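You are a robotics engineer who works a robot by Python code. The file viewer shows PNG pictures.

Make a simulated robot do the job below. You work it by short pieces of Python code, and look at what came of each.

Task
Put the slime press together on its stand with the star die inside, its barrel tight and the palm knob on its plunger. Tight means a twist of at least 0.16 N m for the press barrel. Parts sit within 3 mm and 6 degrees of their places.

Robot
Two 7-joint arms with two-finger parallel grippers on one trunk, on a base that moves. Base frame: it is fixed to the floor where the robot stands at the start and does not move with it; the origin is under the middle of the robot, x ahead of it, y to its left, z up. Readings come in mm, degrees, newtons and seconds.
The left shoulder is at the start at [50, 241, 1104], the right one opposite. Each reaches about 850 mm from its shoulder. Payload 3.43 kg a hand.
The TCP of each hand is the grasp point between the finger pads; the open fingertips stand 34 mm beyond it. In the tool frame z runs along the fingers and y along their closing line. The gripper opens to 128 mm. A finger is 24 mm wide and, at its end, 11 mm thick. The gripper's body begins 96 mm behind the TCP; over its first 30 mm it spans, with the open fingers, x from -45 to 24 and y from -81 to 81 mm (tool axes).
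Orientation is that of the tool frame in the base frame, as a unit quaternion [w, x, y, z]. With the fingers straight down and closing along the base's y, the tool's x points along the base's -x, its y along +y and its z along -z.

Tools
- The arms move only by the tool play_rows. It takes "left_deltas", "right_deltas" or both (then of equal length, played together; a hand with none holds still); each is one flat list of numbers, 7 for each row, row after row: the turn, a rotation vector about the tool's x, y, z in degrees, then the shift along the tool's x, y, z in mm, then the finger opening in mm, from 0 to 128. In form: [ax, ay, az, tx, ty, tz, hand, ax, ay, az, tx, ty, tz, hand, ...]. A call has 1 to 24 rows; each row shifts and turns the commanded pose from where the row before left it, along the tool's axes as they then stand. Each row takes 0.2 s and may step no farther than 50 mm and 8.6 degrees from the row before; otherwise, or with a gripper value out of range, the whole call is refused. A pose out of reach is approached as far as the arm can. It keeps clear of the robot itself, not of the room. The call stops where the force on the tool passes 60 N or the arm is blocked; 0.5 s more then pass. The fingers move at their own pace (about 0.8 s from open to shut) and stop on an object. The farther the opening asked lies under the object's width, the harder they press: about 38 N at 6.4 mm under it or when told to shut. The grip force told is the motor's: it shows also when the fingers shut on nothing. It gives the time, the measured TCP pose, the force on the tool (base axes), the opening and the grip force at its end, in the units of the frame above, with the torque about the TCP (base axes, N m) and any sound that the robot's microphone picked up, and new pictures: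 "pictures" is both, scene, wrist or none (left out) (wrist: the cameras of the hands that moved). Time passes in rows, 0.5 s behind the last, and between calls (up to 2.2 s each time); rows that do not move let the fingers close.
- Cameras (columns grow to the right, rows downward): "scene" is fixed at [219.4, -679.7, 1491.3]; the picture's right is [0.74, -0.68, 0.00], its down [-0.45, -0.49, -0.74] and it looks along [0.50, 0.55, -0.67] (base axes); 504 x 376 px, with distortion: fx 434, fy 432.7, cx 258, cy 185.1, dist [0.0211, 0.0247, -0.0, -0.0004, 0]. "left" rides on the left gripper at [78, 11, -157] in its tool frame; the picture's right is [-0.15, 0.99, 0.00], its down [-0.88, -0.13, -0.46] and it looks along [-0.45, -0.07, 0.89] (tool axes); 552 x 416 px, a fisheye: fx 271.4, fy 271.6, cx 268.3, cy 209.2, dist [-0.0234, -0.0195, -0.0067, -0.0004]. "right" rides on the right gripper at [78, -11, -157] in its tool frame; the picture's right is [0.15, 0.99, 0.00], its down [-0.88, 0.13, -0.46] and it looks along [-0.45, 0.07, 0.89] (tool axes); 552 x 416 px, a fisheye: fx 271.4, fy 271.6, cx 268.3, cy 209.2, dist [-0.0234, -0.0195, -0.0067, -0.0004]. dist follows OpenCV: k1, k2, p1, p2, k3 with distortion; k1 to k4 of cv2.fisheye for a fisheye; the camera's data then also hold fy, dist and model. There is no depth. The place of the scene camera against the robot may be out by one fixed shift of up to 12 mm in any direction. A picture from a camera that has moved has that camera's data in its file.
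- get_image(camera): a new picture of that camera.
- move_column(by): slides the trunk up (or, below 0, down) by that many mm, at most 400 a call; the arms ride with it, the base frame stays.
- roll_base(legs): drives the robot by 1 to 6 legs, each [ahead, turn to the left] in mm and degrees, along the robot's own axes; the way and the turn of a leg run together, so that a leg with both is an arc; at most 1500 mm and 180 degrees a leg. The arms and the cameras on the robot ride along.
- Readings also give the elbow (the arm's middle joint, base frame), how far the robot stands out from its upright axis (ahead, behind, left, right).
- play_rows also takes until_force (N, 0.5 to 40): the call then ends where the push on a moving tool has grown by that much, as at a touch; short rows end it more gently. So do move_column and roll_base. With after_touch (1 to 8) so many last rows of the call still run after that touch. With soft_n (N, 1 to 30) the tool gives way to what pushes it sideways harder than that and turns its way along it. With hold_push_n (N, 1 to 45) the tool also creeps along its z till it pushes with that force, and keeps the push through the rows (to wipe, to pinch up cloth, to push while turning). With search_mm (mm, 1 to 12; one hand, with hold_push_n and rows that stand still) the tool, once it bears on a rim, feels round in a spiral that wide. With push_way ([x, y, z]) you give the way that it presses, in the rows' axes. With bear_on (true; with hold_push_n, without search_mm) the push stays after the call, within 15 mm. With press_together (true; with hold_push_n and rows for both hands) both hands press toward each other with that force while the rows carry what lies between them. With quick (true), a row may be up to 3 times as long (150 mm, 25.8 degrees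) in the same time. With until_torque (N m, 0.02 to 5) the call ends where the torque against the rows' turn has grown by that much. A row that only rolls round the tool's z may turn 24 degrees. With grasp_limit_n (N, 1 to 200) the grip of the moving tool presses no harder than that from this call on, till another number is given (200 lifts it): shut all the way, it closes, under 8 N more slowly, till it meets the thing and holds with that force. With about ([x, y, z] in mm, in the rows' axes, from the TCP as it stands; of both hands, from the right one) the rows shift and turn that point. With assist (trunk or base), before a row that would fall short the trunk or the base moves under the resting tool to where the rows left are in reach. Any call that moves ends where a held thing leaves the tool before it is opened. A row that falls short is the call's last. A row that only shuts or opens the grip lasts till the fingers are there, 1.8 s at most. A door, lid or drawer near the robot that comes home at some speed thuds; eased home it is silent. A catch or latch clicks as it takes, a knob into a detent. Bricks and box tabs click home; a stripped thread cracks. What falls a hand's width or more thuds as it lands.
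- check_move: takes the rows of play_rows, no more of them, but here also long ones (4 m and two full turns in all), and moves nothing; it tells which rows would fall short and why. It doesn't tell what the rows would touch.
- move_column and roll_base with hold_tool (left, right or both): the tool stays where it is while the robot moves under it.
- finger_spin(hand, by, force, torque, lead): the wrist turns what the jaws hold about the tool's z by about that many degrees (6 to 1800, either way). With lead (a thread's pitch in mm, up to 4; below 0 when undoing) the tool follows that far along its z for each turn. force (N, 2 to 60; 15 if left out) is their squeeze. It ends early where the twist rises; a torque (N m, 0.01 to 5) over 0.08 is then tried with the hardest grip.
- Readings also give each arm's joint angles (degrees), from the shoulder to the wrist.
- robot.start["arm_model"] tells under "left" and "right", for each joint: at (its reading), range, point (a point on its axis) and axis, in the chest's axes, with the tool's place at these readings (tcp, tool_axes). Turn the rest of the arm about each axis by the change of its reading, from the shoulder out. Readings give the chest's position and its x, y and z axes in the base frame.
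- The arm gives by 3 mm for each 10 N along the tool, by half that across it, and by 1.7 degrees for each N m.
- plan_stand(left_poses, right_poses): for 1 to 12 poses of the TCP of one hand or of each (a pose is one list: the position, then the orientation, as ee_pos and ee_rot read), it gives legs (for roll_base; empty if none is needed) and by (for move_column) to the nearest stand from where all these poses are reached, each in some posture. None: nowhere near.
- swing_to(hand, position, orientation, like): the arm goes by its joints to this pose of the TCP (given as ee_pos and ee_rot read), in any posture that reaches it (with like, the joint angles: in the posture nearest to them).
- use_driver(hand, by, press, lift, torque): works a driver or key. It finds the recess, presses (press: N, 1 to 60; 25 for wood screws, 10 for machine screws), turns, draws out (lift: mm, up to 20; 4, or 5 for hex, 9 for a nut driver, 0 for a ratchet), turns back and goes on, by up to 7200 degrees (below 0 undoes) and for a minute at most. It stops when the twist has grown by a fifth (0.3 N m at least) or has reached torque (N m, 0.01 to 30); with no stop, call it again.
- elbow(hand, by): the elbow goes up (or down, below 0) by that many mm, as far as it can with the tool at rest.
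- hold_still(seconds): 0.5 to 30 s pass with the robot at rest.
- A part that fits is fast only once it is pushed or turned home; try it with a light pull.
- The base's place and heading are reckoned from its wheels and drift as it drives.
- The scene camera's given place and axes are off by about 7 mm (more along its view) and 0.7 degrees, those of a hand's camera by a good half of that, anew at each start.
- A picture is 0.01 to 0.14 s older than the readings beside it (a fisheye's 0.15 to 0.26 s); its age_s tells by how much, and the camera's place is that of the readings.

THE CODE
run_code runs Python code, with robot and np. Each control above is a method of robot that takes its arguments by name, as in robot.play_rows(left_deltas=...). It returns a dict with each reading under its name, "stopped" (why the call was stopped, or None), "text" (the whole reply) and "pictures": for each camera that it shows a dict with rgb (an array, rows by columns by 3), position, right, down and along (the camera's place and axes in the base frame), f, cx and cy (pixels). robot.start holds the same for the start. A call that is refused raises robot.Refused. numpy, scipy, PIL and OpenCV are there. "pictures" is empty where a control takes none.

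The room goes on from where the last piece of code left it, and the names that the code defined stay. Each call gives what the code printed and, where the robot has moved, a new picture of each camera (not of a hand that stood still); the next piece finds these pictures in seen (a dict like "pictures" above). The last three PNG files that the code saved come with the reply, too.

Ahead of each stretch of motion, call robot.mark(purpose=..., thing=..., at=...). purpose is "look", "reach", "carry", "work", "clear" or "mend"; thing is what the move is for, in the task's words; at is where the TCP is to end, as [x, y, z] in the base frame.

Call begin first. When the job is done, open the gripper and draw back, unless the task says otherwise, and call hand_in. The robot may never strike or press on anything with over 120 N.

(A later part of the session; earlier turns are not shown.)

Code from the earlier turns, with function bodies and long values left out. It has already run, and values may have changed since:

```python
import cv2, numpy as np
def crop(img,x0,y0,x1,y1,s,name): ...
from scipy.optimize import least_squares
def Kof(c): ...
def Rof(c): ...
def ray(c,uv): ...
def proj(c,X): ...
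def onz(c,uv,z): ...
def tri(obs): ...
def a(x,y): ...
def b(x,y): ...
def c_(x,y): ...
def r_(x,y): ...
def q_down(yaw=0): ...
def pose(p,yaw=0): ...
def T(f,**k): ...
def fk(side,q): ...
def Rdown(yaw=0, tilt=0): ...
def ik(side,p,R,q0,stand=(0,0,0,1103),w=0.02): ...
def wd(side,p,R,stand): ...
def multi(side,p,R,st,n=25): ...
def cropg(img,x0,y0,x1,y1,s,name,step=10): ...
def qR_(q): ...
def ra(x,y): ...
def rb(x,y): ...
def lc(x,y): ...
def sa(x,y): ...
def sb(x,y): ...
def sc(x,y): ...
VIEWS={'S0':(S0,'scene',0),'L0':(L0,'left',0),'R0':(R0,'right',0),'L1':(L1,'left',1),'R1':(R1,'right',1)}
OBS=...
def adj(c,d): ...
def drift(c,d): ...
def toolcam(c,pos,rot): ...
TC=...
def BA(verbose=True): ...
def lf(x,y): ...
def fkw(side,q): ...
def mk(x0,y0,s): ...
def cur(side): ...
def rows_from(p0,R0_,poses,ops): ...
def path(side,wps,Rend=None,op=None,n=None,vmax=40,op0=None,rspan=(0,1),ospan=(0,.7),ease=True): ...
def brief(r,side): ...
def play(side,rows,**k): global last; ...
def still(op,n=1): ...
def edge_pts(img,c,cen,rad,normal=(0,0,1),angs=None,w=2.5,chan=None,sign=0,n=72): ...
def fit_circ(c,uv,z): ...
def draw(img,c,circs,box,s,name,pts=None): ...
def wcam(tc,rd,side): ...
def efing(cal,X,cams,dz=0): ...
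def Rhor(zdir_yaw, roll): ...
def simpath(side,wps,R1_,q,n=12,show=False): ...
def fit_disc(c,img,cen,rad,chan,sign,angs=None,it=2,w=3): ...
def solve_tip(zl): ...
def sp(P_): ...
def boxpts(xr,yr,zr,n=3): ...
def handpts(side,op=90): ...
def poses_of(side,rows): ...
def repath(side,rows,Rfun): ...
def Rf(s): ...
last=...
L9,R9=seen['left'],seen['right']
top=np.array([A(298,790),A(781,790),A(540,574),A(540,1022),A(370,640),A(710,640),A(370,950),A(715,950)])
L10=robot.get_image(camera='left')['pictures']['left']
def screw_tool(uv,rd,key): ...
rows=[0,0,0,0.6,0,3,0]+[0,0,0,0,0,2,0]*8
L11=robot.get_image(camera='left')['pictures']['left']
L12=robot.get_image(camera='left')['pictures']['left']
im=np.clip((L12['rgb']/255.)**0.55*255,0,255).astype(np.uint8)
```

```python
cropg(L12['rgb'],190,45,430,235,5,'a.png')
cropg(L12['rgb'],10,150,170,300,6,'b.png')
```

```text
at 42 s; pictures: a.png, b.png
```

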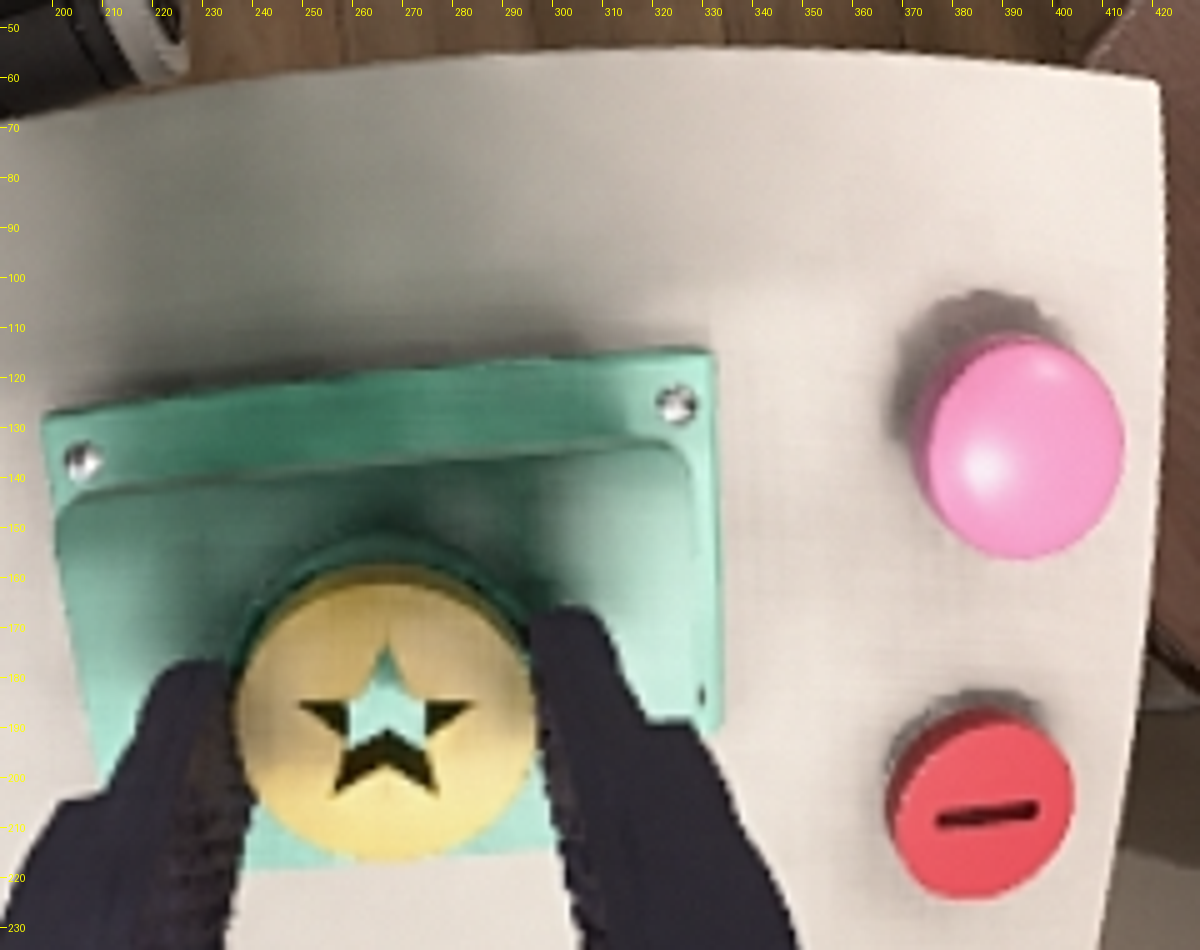

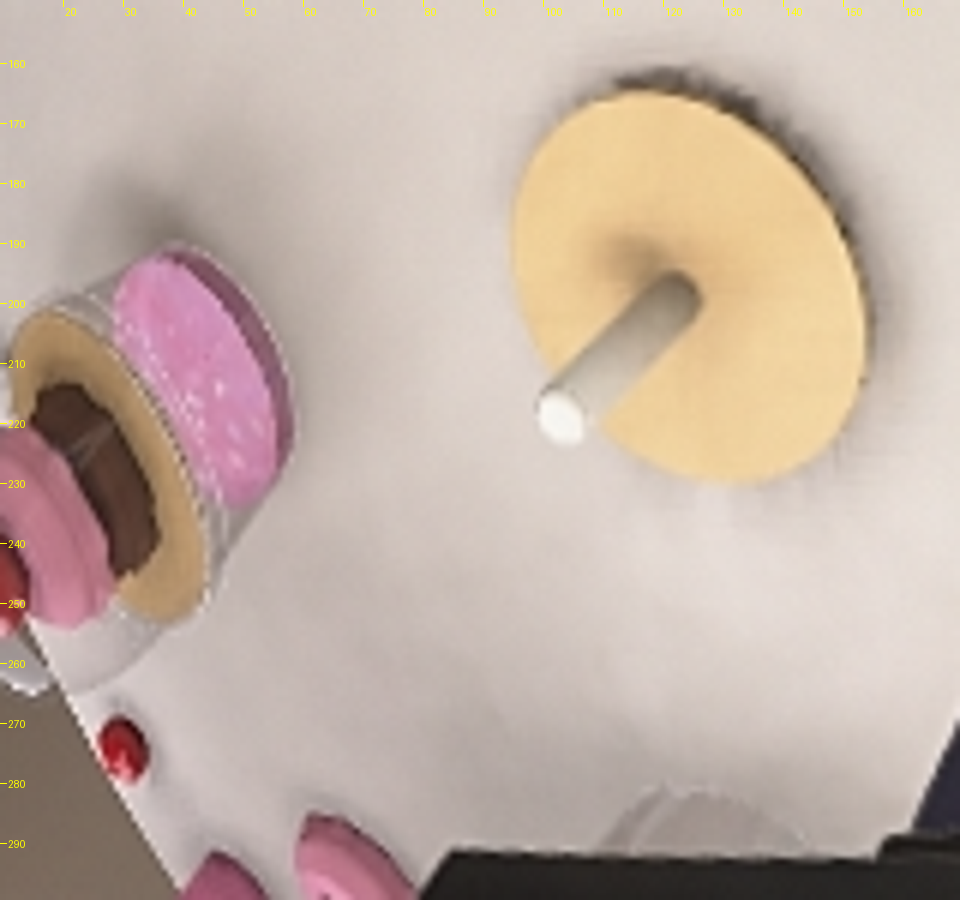

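```python
A=mk(190,45,5);B=mk(10,150,6)
VIEWS['L12']=(L12,'left',1)
for k,v in {'sNR':A(83,460),'sNL':A(676,404),'red':A(987,816),'cNL':A(1159,82),'peg':B(561,417),'cherry':B(123,750)}.items(): OBS[k]['L12']=v
CAL,X,CAMS=BA(verbose=False)
TCR=adj(TC['right'],CAL['right']); TCL=adj(TC['left'],CAL['left'])
def tool_from_cam(c,tc):
    R=Rof(c)@Rof(tc).T; return c['position']-R@tc['position'],R
p,R=tool_from_cam(CAMS['L12'],TCL); print('tcp',p.round(1),'neck',X['neck'].round(1),'neck in tool',(R.T@(X['neck']-p)).round(2))
for z in (24,26,28):
    d=fit_circ(TCL,top,z)[0]; print(z,d.round(2),'spigot end',(p+R@[d[0],d[1],z+15]-X['neck']).round(2))
print({k:(proj(CAMS['L12'],X[k])-OBS[k]['L12']).round(1) for k in OBS if 'L12' in OBS[k]})
im=np.clip((L12['rgb']/255.)**0.55*255,0,255).astype(np.uint8)
draw(im,CAMS['L12'],[(X['neck'],24.3),(X['neck']-[0,0,10],24.3),(X['neck']+[0,0,9],21.8)],(225,135,310,225),11,'a.png')
```

```text
tcp [628.9  49.8 870.1] neck [630.8  48.7 831.1] neck in tool [-1.24 -0.53 39.01]
24 [ 0.47 -0.05 21.46] spigot end [-1.71  0.44 -0.02]
26 [-0.36 -0.19 21.7 ] spigot end [-0.84  0.28 -2.01]
28 [-1.2  -0.34 21.94] spigot end [ 0.03  0.12 -3.99]
{'cNL': array([-0.4,  0.1]), 'sNL': array([0.2, 0.1]), 'sNR': array([0.2, 0.5]), 'red': array([-0.2, -0.2]), 'cherry': array([-0.2, -0.2]), 'peg': array([-0. ,  0.1])}
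at 42 s; pictures: a.png
```

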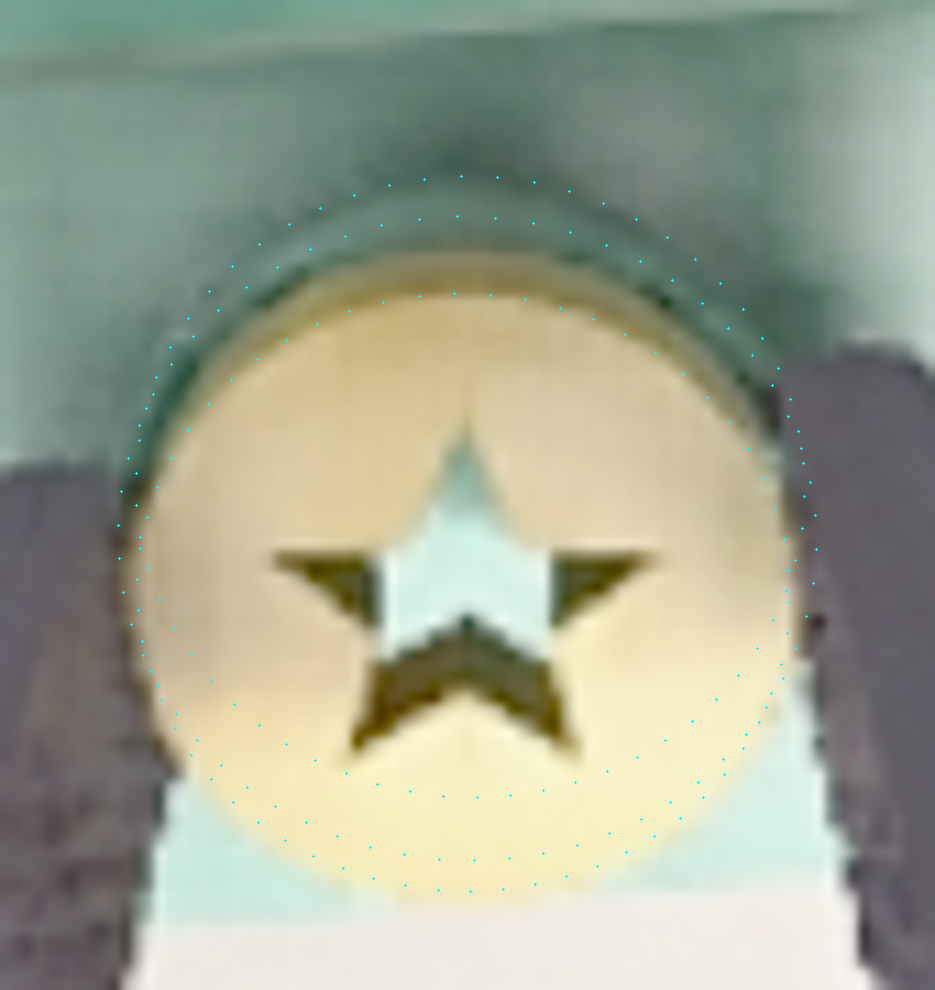

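```python
pl,Rl=cur('left')
robot.mark(purpose='clear',thing='star die',at=[628,50,925])
r=play('left',still(62,1)+path('left',[pl+[0,0,25],pl+[0,2,55]],Rend=Rdown(0),op=62,n=6))
L13=robot.get_image(camera='left')['pictures']['left']; rd13=last
cropg(L13['rgb'],190,85,350,225,7,'a.png')
S13=robot.get_image(camera='scene')['pictures']['scene']
cropg(S13['rgb'],140,120,230,200,11,'b.png')
```

```text
t 44.0 stopped None left pos [628.6, 51.7, 925.5] rot [0.002, -0.001, 1.0, -0.001] F [0.1, -0.3, -0.1] T [-0.02, 0.03, -0.01] open 61.6 grip 0.2 q [99.0, 13.8, -88.1, 111.1, 99.5, -90.6, 90.8]
    ["left joints allow a turn about the tool's z of: [260.0, -80.0]"]
at 44 s; pictures: scene, left, a.png, b.png
```

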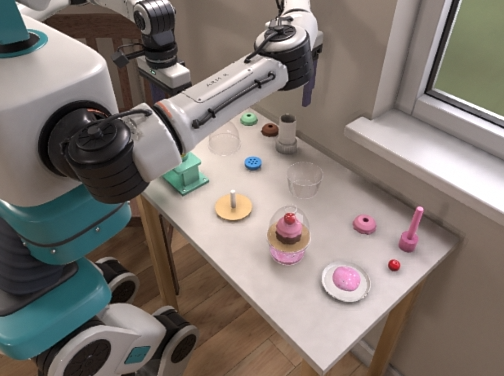

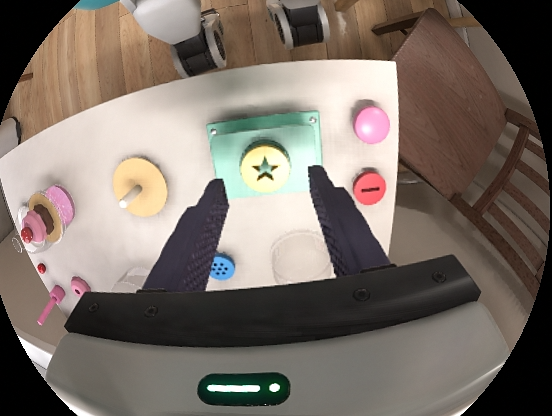

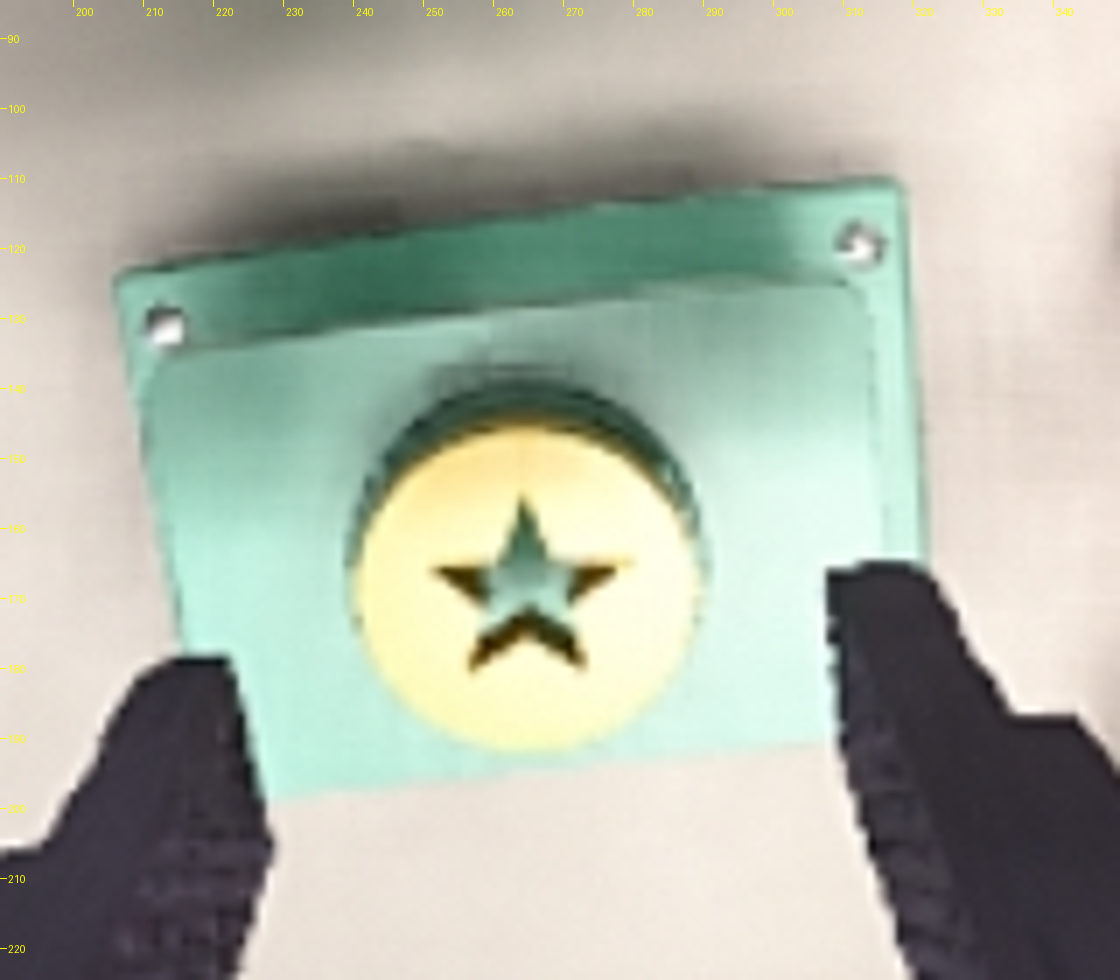

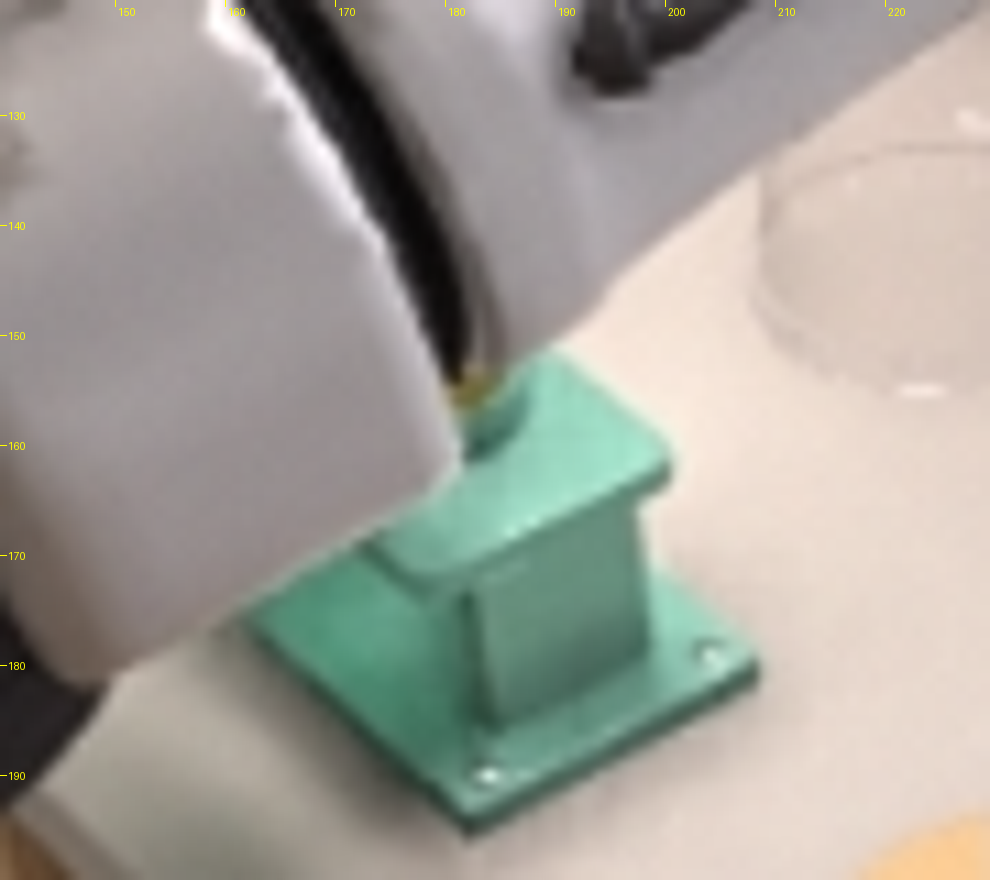

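```python
pr,Rr=cur('right'); pl,Rl=cur('left')
C=mk(230,10,5)
bore=np.array([C(113,770),C(301,770),C(205,686),C(205,860),C(145,710),C(267,708),C(140,835),C(275,835)])
zb=(Rr.T@(X['btop']-pr)); fb=fit_circ(TCR,bore,zb[2]); print('barrel in right tool: readings',zb,'picture',fb)
tb=pr+Rr@np.array([fb[0][0],fb[0][1],zb[2]]); print(tb)
tgt=np.array([tb[0],tb[1],832.])
rowsR=path('right',[[tgt[0],tgt[1],900],tgt],op=90,n=14)
rowsL=path('left',[[626,110,950],[620,295,945]],Rend=Rdown(0),op=90,op0=62,n=14,ospan=(0,.3))
T(robot.check_move,left_deltas=rowsL,right_deltas=rowsR)
robot.mark(purpose='reach',thing='press barrel (left hand makes room)',at=[float(v) for v in tgt])
r=robot.play_rows(left_deltas=rowsL,right_deltas=rowsR); last=r; brief(r,'right'); brief(r,'left'); print(r['left_elbow'],r['right_elbow'],r['chest position'])
R14=robot.get_image(camera='right')['pictures']['right']; L14=robot.get_image(camera='left')['pictures']['left']; rd14=last
cropg(R14['rgb'],200,135,345,280,7,'a.png')
cropg(L14['rgb'],20,100,200,260,6,'b.png')
```

```text
barrel in right tool: readings [ 0.57996052 -0.5074237  95.72338106] picture (array([ 0.13593118,  0.58828593, 18.37195307]), np.float64(0.22077913405233202))
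[908.38440301 -45.83601812 853.27661894]
every row is in reach
t 47.3 stopped None right pos [909.2, -47.0, 830.9] rot [0.0, -0.069, 0.998, 0.0] F [-0.1, 0.0, -0.3] T [-0.02, 0.01, 0.04] open 90.1 grip 0.1 q [90.2, 15.2, -100.5, 53.9, -83.6, 81.8, -143.0]
    ["left joints allow a turn about the tool's z of: [230.0, -110.0]", "right joints allow a turn about the tool's z of: [320.0, -30.0]"]
t 47.3 stopped None left pos [619.5, 293.3, 944.3] rot [-0.001, -0.001, 1.0, 0.001] F [0.6, -0.7, -0.7] T [0.02, 0.01, 0.0] open 89.4 grip 0.1 q [97.7, 60.5, -83.9, 126.1, 100.8, -98.1, 59.9]
    ["left joints allow a turn about the tool's z of: [230.0, -110.0]", "right joints allow a turn about the tool's z of: [320.0, -30.0]"]
[453.8, 540.4, 1136.3] [685.9, -243.1, 1108.0] [297.8, 16.6, 1110.2]
at 47 s; pictures: scene, right, left, a.png, b.png
```

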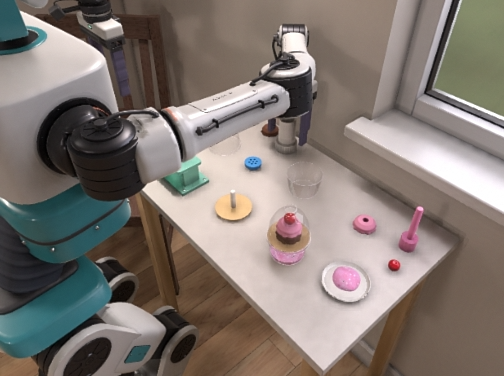

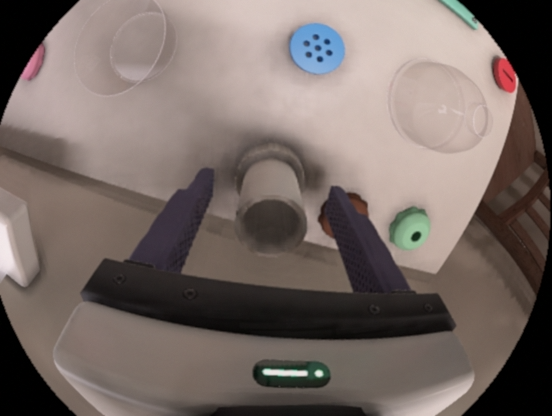

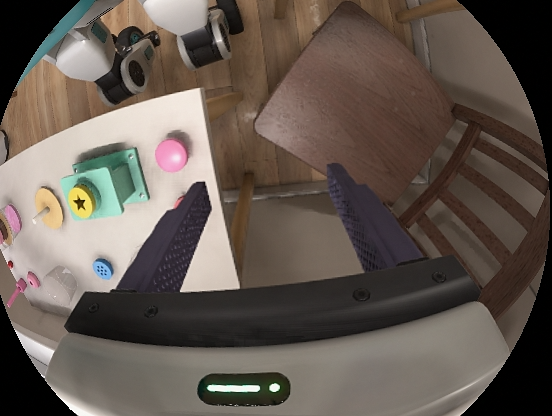

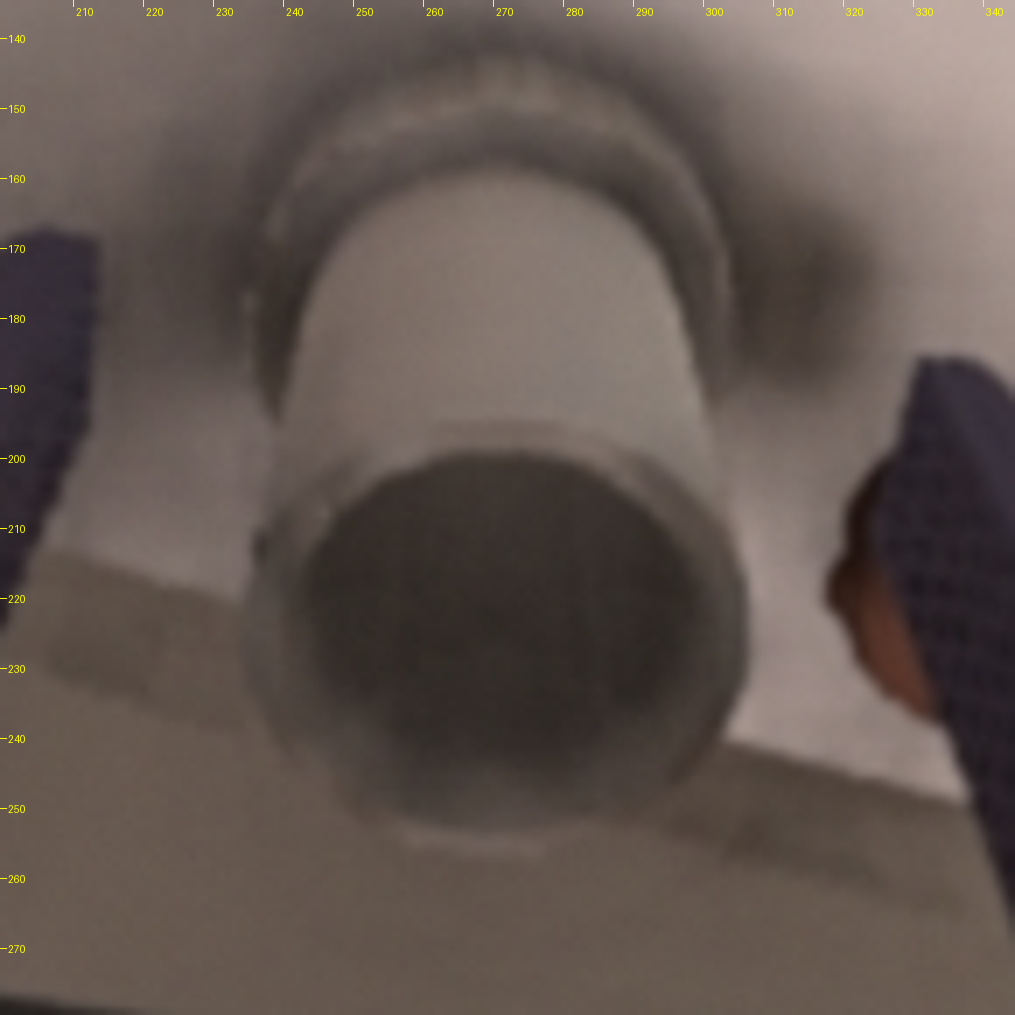

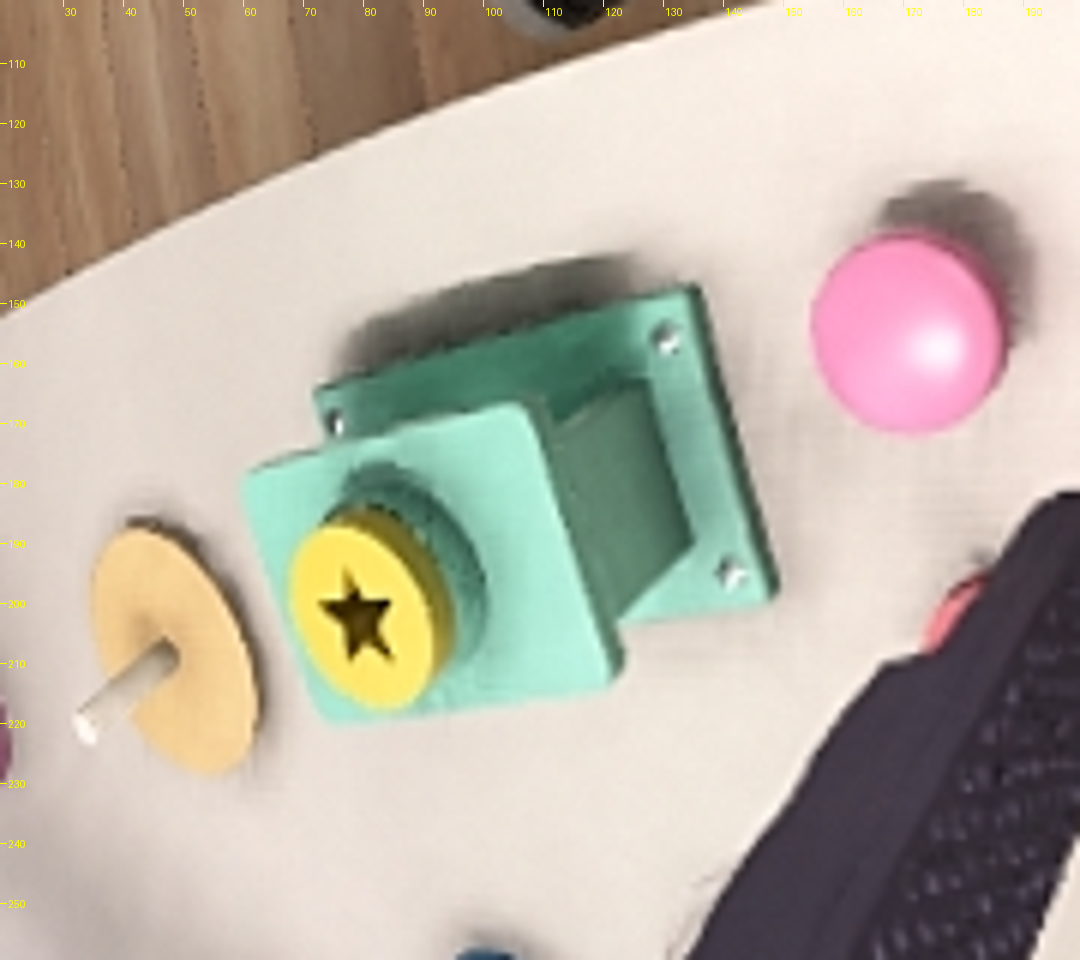

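```python
A=mk(200,135,7);B=mk(20,100,6)
VIEWS['L14']=(L14,'left',1)
for k,v in {'sNL':B(667,338),'sFL':B(732,573),'sNR':B(334,423),'peg':B(85,729),'knob':B(907,336)}.items(): OBS[k]['L14']=v
A13=mk(190,85,7); VIEWS['L13']=(L13,'left',1)
OBS['sNR']['L13']=A13(165,327);OBS['sNL']['L13']=A13(860,245)
OBS['dietop']={'L13':tuple(np.array([A13(522,492),A13(428,570),A13(625,563),A13(468,673),A13(588,670)]).mean(0)),'L14':B(360,617)}
CAL,X,CAMS=BA(verbose=False); print('neck',X['neck'].round(1),'die top',X['dietop'].round(1),'knob',X['knob'].round(1))
TCR=adj(TC['right'],CAL['right']); TCL=adj(TC['left'],CAL['left'])
outer=np.array([A(243,625),A(749,625),A(500,420),A(475,856),A(330,475),A(670,485),A(725,737),A(290,745)])
inner=np.array([A(495,450),A(480,836),A(370,480),A(625,485),A(282,625),A(712,625)])
for z in (-24,-22.3,-20): print(z,fit_circ(TCR,outer,z),fit_circ(TCR,inner,z))
print('collar',[ (z,fit_circ(TCR,np.array([A(250,300),A(733,300),A(495,105),A(300,180),A(690,185)]),z)) for z in (50,)])
print('tube at collar',fit_circ(TCR,np.array([A(495,168),A(360,215),A(635,220),A(310,300),A(680,300)]),50))
f0=fit_circ(TCR,outer,-22.3)[0]
draw(np.clip(R14['rgb']*1.6,0,255).astype(np.uint8),TCR,[([f0[0],f0[1],-22.3],f0[2]),([f0[0],f0[1],50],f0[2]),([f0[0],f0[1],50],27.5),([f0[0],f0[1],72.5],27.5)],(220,130,325,270),8,'a.png')
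```

```text
neck [631.   48.8 831.2] die top [630.6  49.8 843. ] knob [612.  172.7 781.6]
-24 (array([ 0.18600072, -0.64781592, 21.33718585]), np.float64(0.4139410856955755)) (array([ 0.1298167 , -0.93989786, 18.84360729]), np.float64(0.42285326551435654))
-22.3 (array([-0.83838806, -0.48044879, 21.60444803]), np.float64(0.41935740338774313)) (array([-0.89541442, -0.77728089, 19.0804529 ]), np.float64(0.4285164616679941))
-20 (array([-2.2243197 , -0.25401414, 21.96604198]), np.float64(0.42668720898978624)) (array([-2.28251137, -0.55727991, 19.40091933]), np.float64(0.43618790564658466))
collar [(50, (array([-0.68098953, -0.66621686, 29.14113764]), np.float64(0.48218186059316054)))]
tube at collar (array([-2.48466594e+00, -7.89646533e-03,  2.28923231e+01]), np.float64(0.18141534891962327))
at 47 s; pictures: a.png
```

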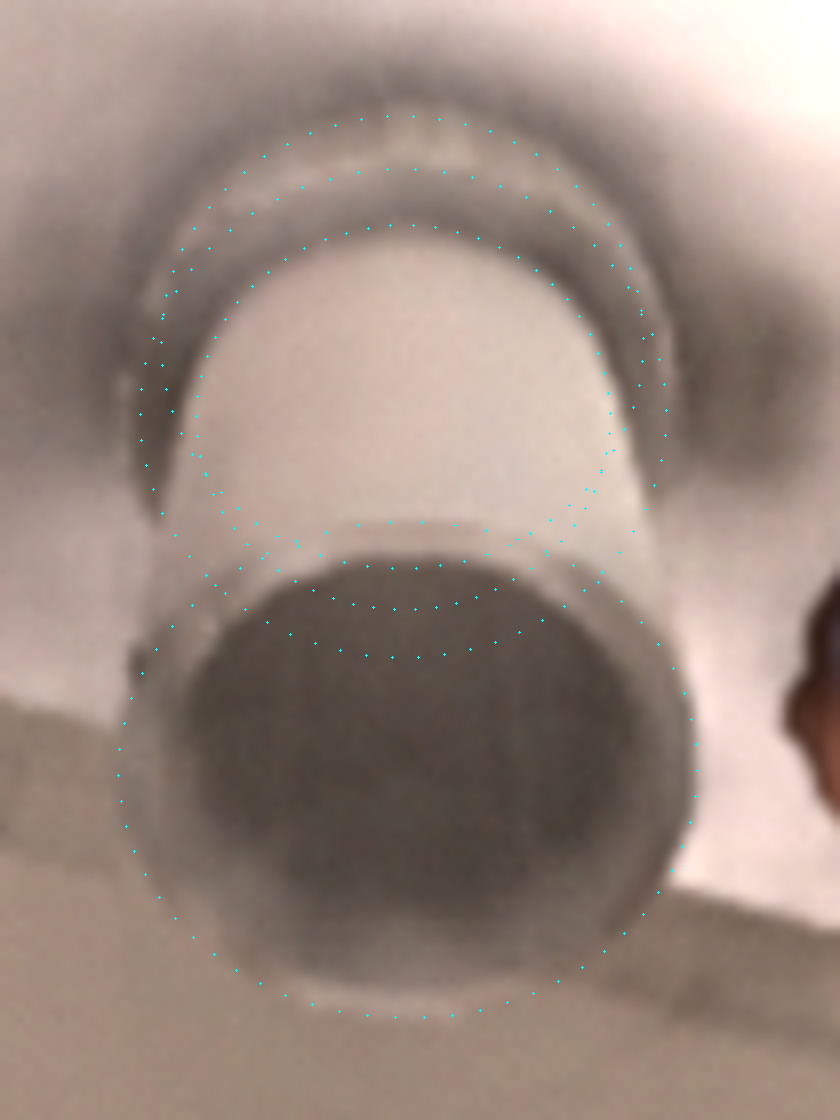

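```python
robot.mark(purpose='reach',thing='press barrel',at=[909.8,-47.4,831])
r=play('right',[0,0,0,-0.7,-0.4,0,60.]+still(0,3),grasp_limit_n=25)
if 38<r['right_opening']<47:
    pr,Rr=cur('right'); zgrip=pr[2]
    wps=[pr+[-2,0,45],[870,-35,950],[720,18,975],[636,47,962],[631,48.8,940]]
    rows=path('right',wps,Rend=Rdown(72),op=0,n=20,rspan=(.25,.9))
    print(np.abs(np.array(rows).reshape(-1,7)).max(0).round(1), max((p+handpts('right')@R.T)[:,0].max() for p,R in poses_of('right',rows)))
    print(simpath('right',wps,Rdown(72),last['right_joint angles']))
    ck=T(robot.check_move,right_deltas=rows)
    if 'every row is in reach' in ck['text']:
        robot.mark(purpose='carry',thing='press barrel onto the stand',at=[631,48.8,940])
        r=play('right',rows+still(0,1))
        R15=robot.get_image(camera='right')['pictures']['right']; L15=robot.get_image(camera='left')['pictures']['left']; rd15=last
        cropg(R15['rgb'],170,70,380,280,5,'a.png')
        cropg(L15['rgb'],0,130,160,300,6,'b.png')
```

```text
t 49.9 stopped None right pos [910.8, -46.0, 831.3] rot [0.0, -0.069, 0.998, 0.0] F [-0.1, 0.8, 0.3] T [0.02, 0.0, -0.02] open 43.5 grip 22.2 q [90.1, 15.0, -100.4, 53.4, -83.6, 81.8, -143.3]
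    ["right joints allow a turn about the tool's z of: [320.0, -20.0]"]
[ 0.   0.   6.1 19.7 24.5 24.   0. ] 967.9845023485093
(array([ 103.,   16.,  -91.,  112.,  -77.,   88., -149.]), np.float64(0.0), array([ 677., -248., 1181.]), 64, array([19., 14., 13., 59., 13., 17., 22.]))
every row is in reach
t 54.8 stopped None right pos [631.2, 48.4, 941.2] rot [-0.003, -0.588, 0.809, 0.001] F [0.7, -0.4, -0.3] T [-0.03, -0.03, -0.01] open 43.5 grip 22.1 q [103.5, 16.3, -89.1, 111.5, -76.0, 89.6, -149.9]
    ["right joints allow a turn about the tool's z of: [360.0, -20.0]"]
at 55 s; pictures: scene, right, a.png, b.png
```

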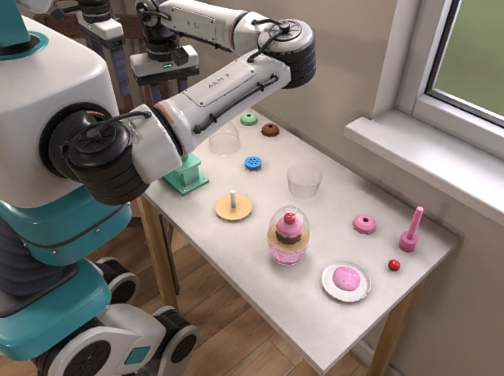

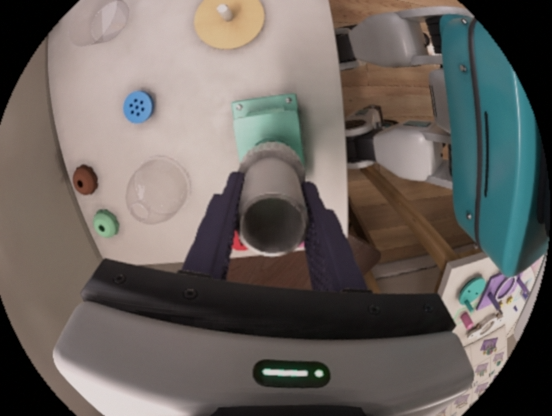

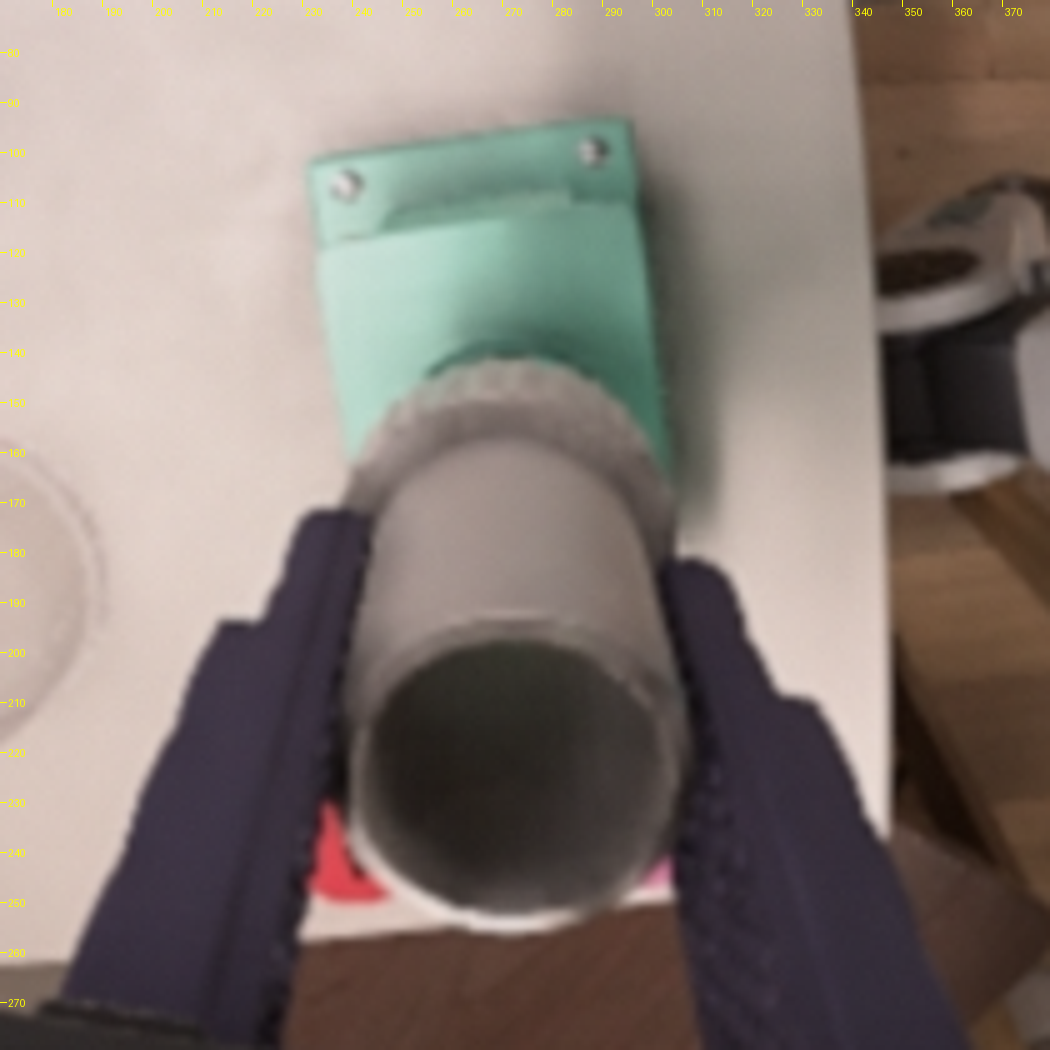

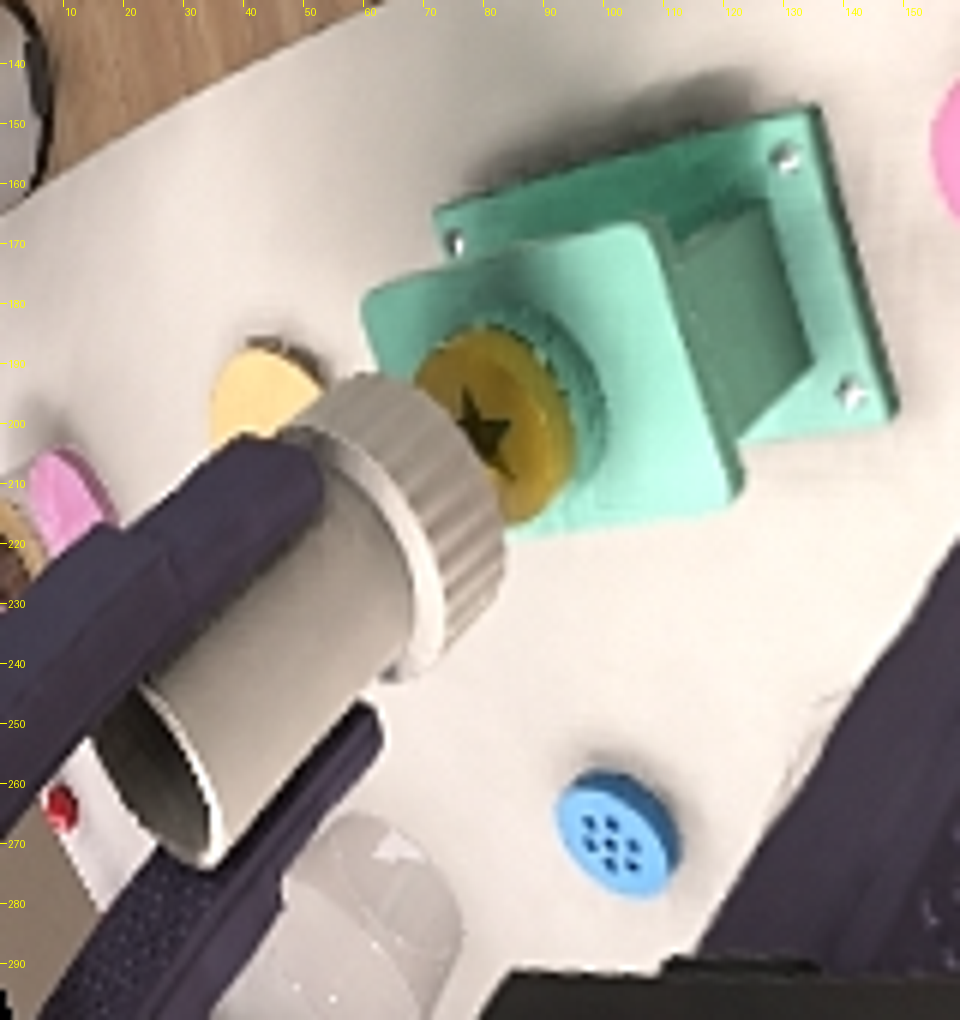

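```python
A=mk(170,70,5);B=mk(0,130,6)
cropg(R15['rgb'],60,0,260,245,5,'b.png')
VIEWS['R15']=(R15,'right',1)
OBS['sFR']['R15']=A(346,186);OBS['sNR']['R15']=A(593,151)
OBS['blue']['L14']=B(611,845); OBS['cherry']['L14']=B(61,808)
def blob(img,uv,r=4,dark=True):
    x,y=int(round(uv[0])),int(round(uv[1])); w=img[y-r:y+r+1,x-r:x+r+1].astype(float).mean(2)
    w=(np.median(w)-w) if dark else (w-np.median(w)); w=np.clip(w-0.3*w.max(),0,None); yy,xx=np.mgrid[-r:r+1,-r:r+1]
    return (x+(w*xx).sum()/w.sum(),y+(w*yy).sum()/w.sum())
c=adj(R15,CAL['right'])
for k in ('blue','green','brown','peg'): print(k,proj(c,X[k]).round(1))
```

```text
blue [135.4 106.7]
green [100.6 227.6]
brown [ 79.1 183.1]
peg [220.    7.1]
at 55 s; pictures: b.png
```

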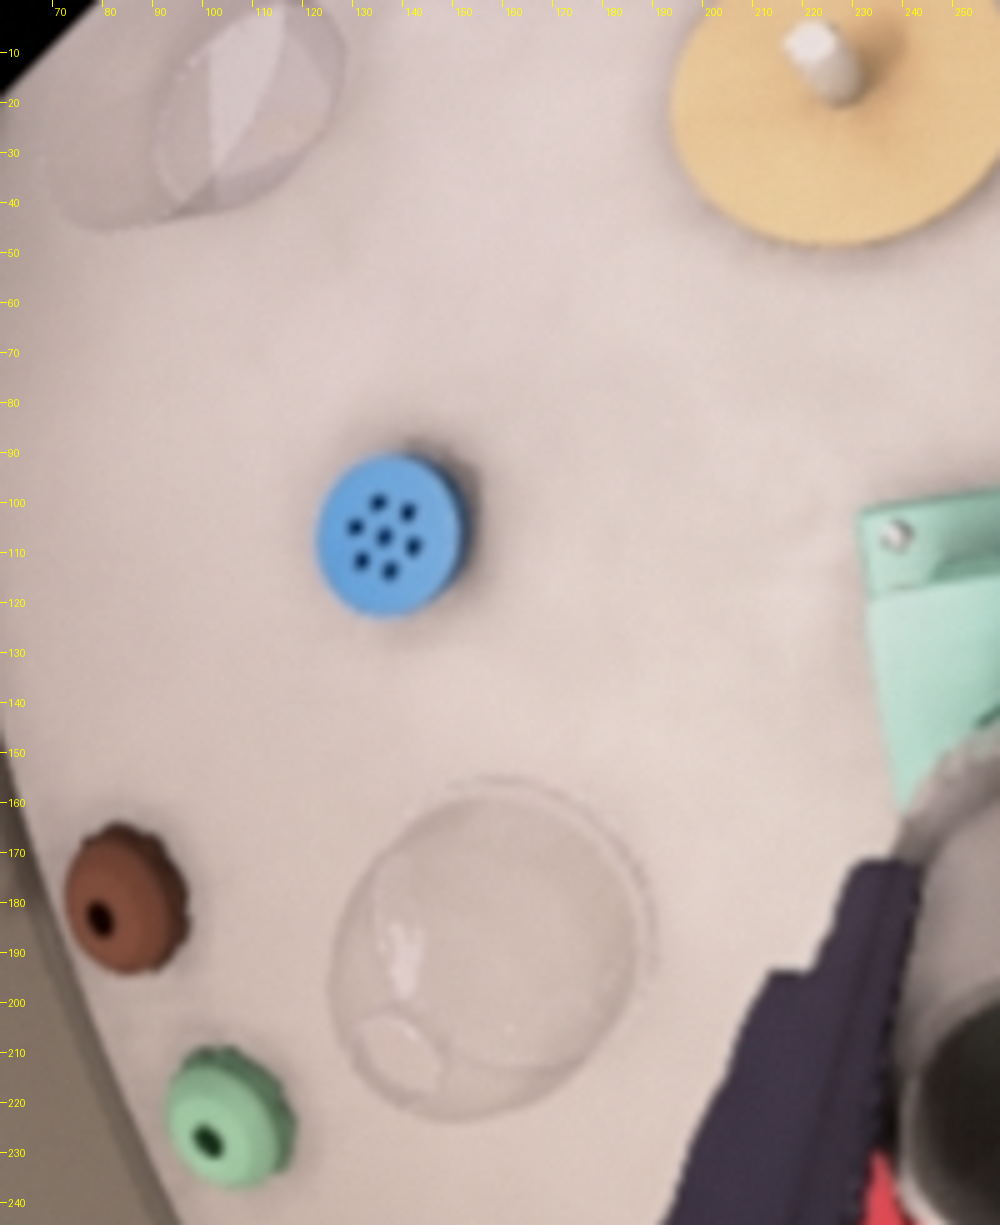

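```python
C=mk(60,0,5)
for k,v in {'blue':C(385,537),'brown':C(99,918),'green':C(208,1141),'peg':C(809,43)}.items(): OBS[k]['R15']=v
CAL,X,CAMS=BA(verbose=False); print('neck',X['neck'].round(1),'die top',X['dietop'].round(1))
TCR=adj(TC['right'],CAL['right']); TCL=adj(TC['left'],CAL['left'])
print({k:(proj(CAMS['R15'],X[k])-OBS[k]['R15']).round(1) for k in OBS if 'R15' in OBS[k]})
p,R=tool_from_cam(CAMS['R15'],TCR); print('tcp by picture',p.round(1),R[:,2].round(4))
A=mk(170,70,5);B=mk(0,130,6)
# barrel circles: (view, depth below barrel top, radius key, points)
data=[('R15',0,'ro',[A(351,775),A(690,760),A(515,618),A(515,936),A(400,892),A(630,890),A(400,660),A(630,655)]),
      ('R15',95,'rc',[A(515,357),A(440,375),A(590,377),A(385,425),A(640,430)]),
      ('R15',72,'rc',[A(515,402),A(420,430),A(610,432)]),
      ('L14',95,'rc',[B(385,375),B(440,410),B(480,470),B(502,530),B(505,575)]),
      ('L14',72,'rc',[B(310,428),B(360,452),B(410,510),B(440,580),B(443,640),B(415,678)]),
      ('L14',0,'ro',[B(155,690),B(195,745),B(220,810),B(222,855),B(205,870)])]
def fb_(x):
    res=[]
    for v,dz,rk,pts in data:
        c=CAMS[v]; d=ray(c,np.array(pts)); z=x[2]-(dz if dz!=72 else x[5]); Pn=c['position']+d*((z-c['position'][2])/d[:,2])[:,None]
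        cx=x[:2]+x[6:8]*(95-dz)/95
        res.append((np.hypot(*(Pn[:,:2]-cx).T)-(x[3] if rk=='ro' else x[4]))*np.abs(d[:,2]))
    res.append(x[6:8]/2*0.3); res.append([(x[3]-22.2)*.5]); return np.concatenate(res)
s=least_squares(fb_,[631,49,963,22,28.5,72,0,0],loss='soft_l1',f_scale=.5); print(s.x.round(2),s.fun.round(1))
bx=s.x; print('bottom centre - neck',(bx[:2]-X['neck'][:2]).round(2),'barrel top in tool',(R.T@(np.r_[bx[:2]+bx[6:8],bx[2]]-p)).round(1))
cs=[([bx[0],bx[1],bx[2]-95],bx[4]),([bx[0],bx[1],bx[2]-bx[5]],bx[4]),([bx[0]+bx[6],bx[1]+bx[7],bx[2]],bx[3]),(X['neck'],24.3),(X['neck']+[0,0,9.5],22),(X['neck']-[0,0,11],24.3)]
draw(L15['rgb'],CAMS['L14'],cs,(5,170,115,285),9,'a.png'); draw(R15['rgb'],CAMS['R15'],cs,(220,120,325,270),7,'b.png')
```

```text
neck [630.8  48.9 831.3] die top [630.4  49.8 843. ]
{'sNR': array([-0.3,  0.1]), 'sFR': array([ 0.2, -0. ]), 'blue': array([-0.2, -0. ]), 'peg': array([-0.2, -0.4]), 'green': array([0., 0.]), 'brown': array([0.3, 0. ])}
tcp by picture [630.4  47.6 941.4] [-0.0035 -0.0036 -1.    ]
[ 6.3037e+02  4.6380e+01  9.6427e+02  2.1490e+01  2.8050e+01  7.0390e+01
 -1.4000e-01  1.3200e+00] [-1.9 -0.3  0.5  0.3 -0.8 -0.5 -0.2  0.3  0.9 -0.   1.4 -1.2  0.8 -0.6
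 -1.4 -0.  -0.3 -0.8 -1.  -0.   0.9 -0.4 -0.3  0.2  0.6  0.8  0.6 -0.2
  0.4  0.2  0.5  0.9 -0.   0.2 -0.4]
bottom centre - neck [-0.44 -2.53] barrel top in tool [  0.1   0.3 -22.8]
at 55 s; pictures: a.png, b.png
```

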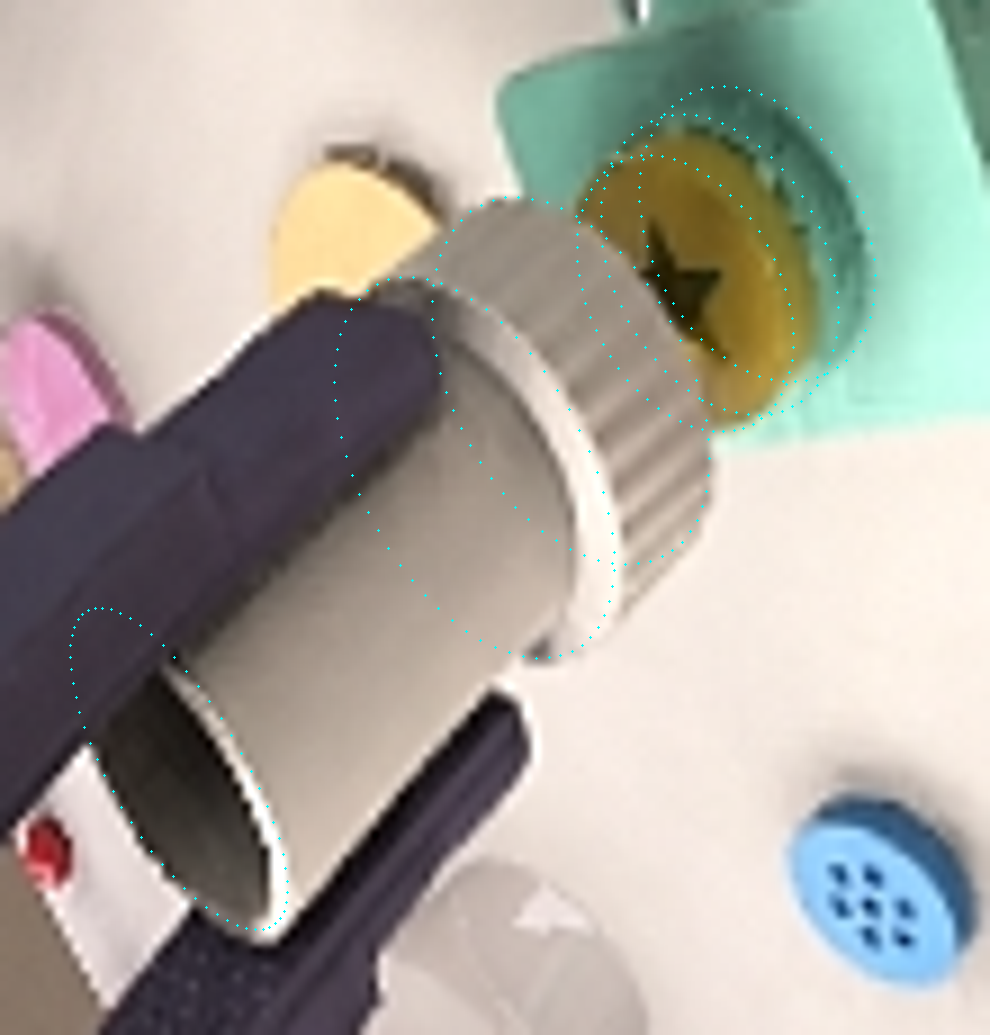

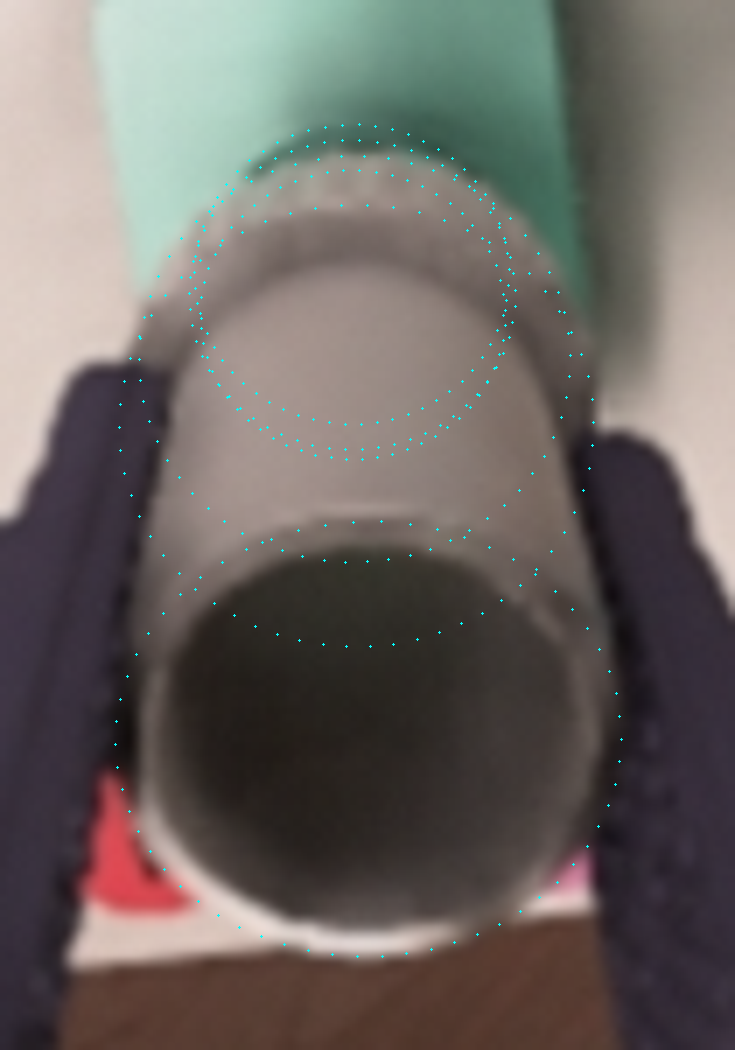

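```python
pr,Rr=cur('right')
robot.mark(purpose='carry',thing='press barrel onto the neck',at=[631.5,50.5,902])
W=[pr+[0.3,1.5,-5],pr+[0.4,2.1,-11],pr+[0.4,2.1,-17],pr+[0.4,2.1,-21]]+[pr+[0.4,2.1,-21-2.5*i] for i in range(1,13)]
rows=rows_from(pr,Rr,[(w,Rr) for w in W],[0]*len(W))
r=play('right',rows,until_force=4)
R16=robot.get_image(camera='right')['pictures']['right']; L16=robot.get_image(camera='left')['pictures']['left']; rd16=last
draw(L16['rgb'],CAMS['L14'],[(X['neck'],28.3),(X['neck']-[0,0,11],28.3)],(5,160,125,275),9,'a.png')
cropg(R16['rgb'],170,70,380,280,5,'b.png')
```

```text
t 57.8 stopped stopped in row 12 (right hand): the force on the tool changed by as much as was asked; the commanded pose now lies on the row's line, as far along as the tool got right pos [631.2, 49.3, 904.2] rot [-0.003, -0.588, 0.809, -0.001] F [-0.4, 0.0, 0.2] T [-0.02, 0.02, 0.0] open 43.5 grip 22.5 q [99.9, 15.9, -92.4, 112.7, -80.9, 86.7, -148.8]
    ["right joints allow a turn about the tool's z of: [360.0, -20.0]", "stopped in row 12 (right hand): the force on the tool changed by as much as was asked; the commanded pose now lies on the row's line, as far along as the tool got"]
at 58 s; pictures: scene, right, a.png, b.png
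```

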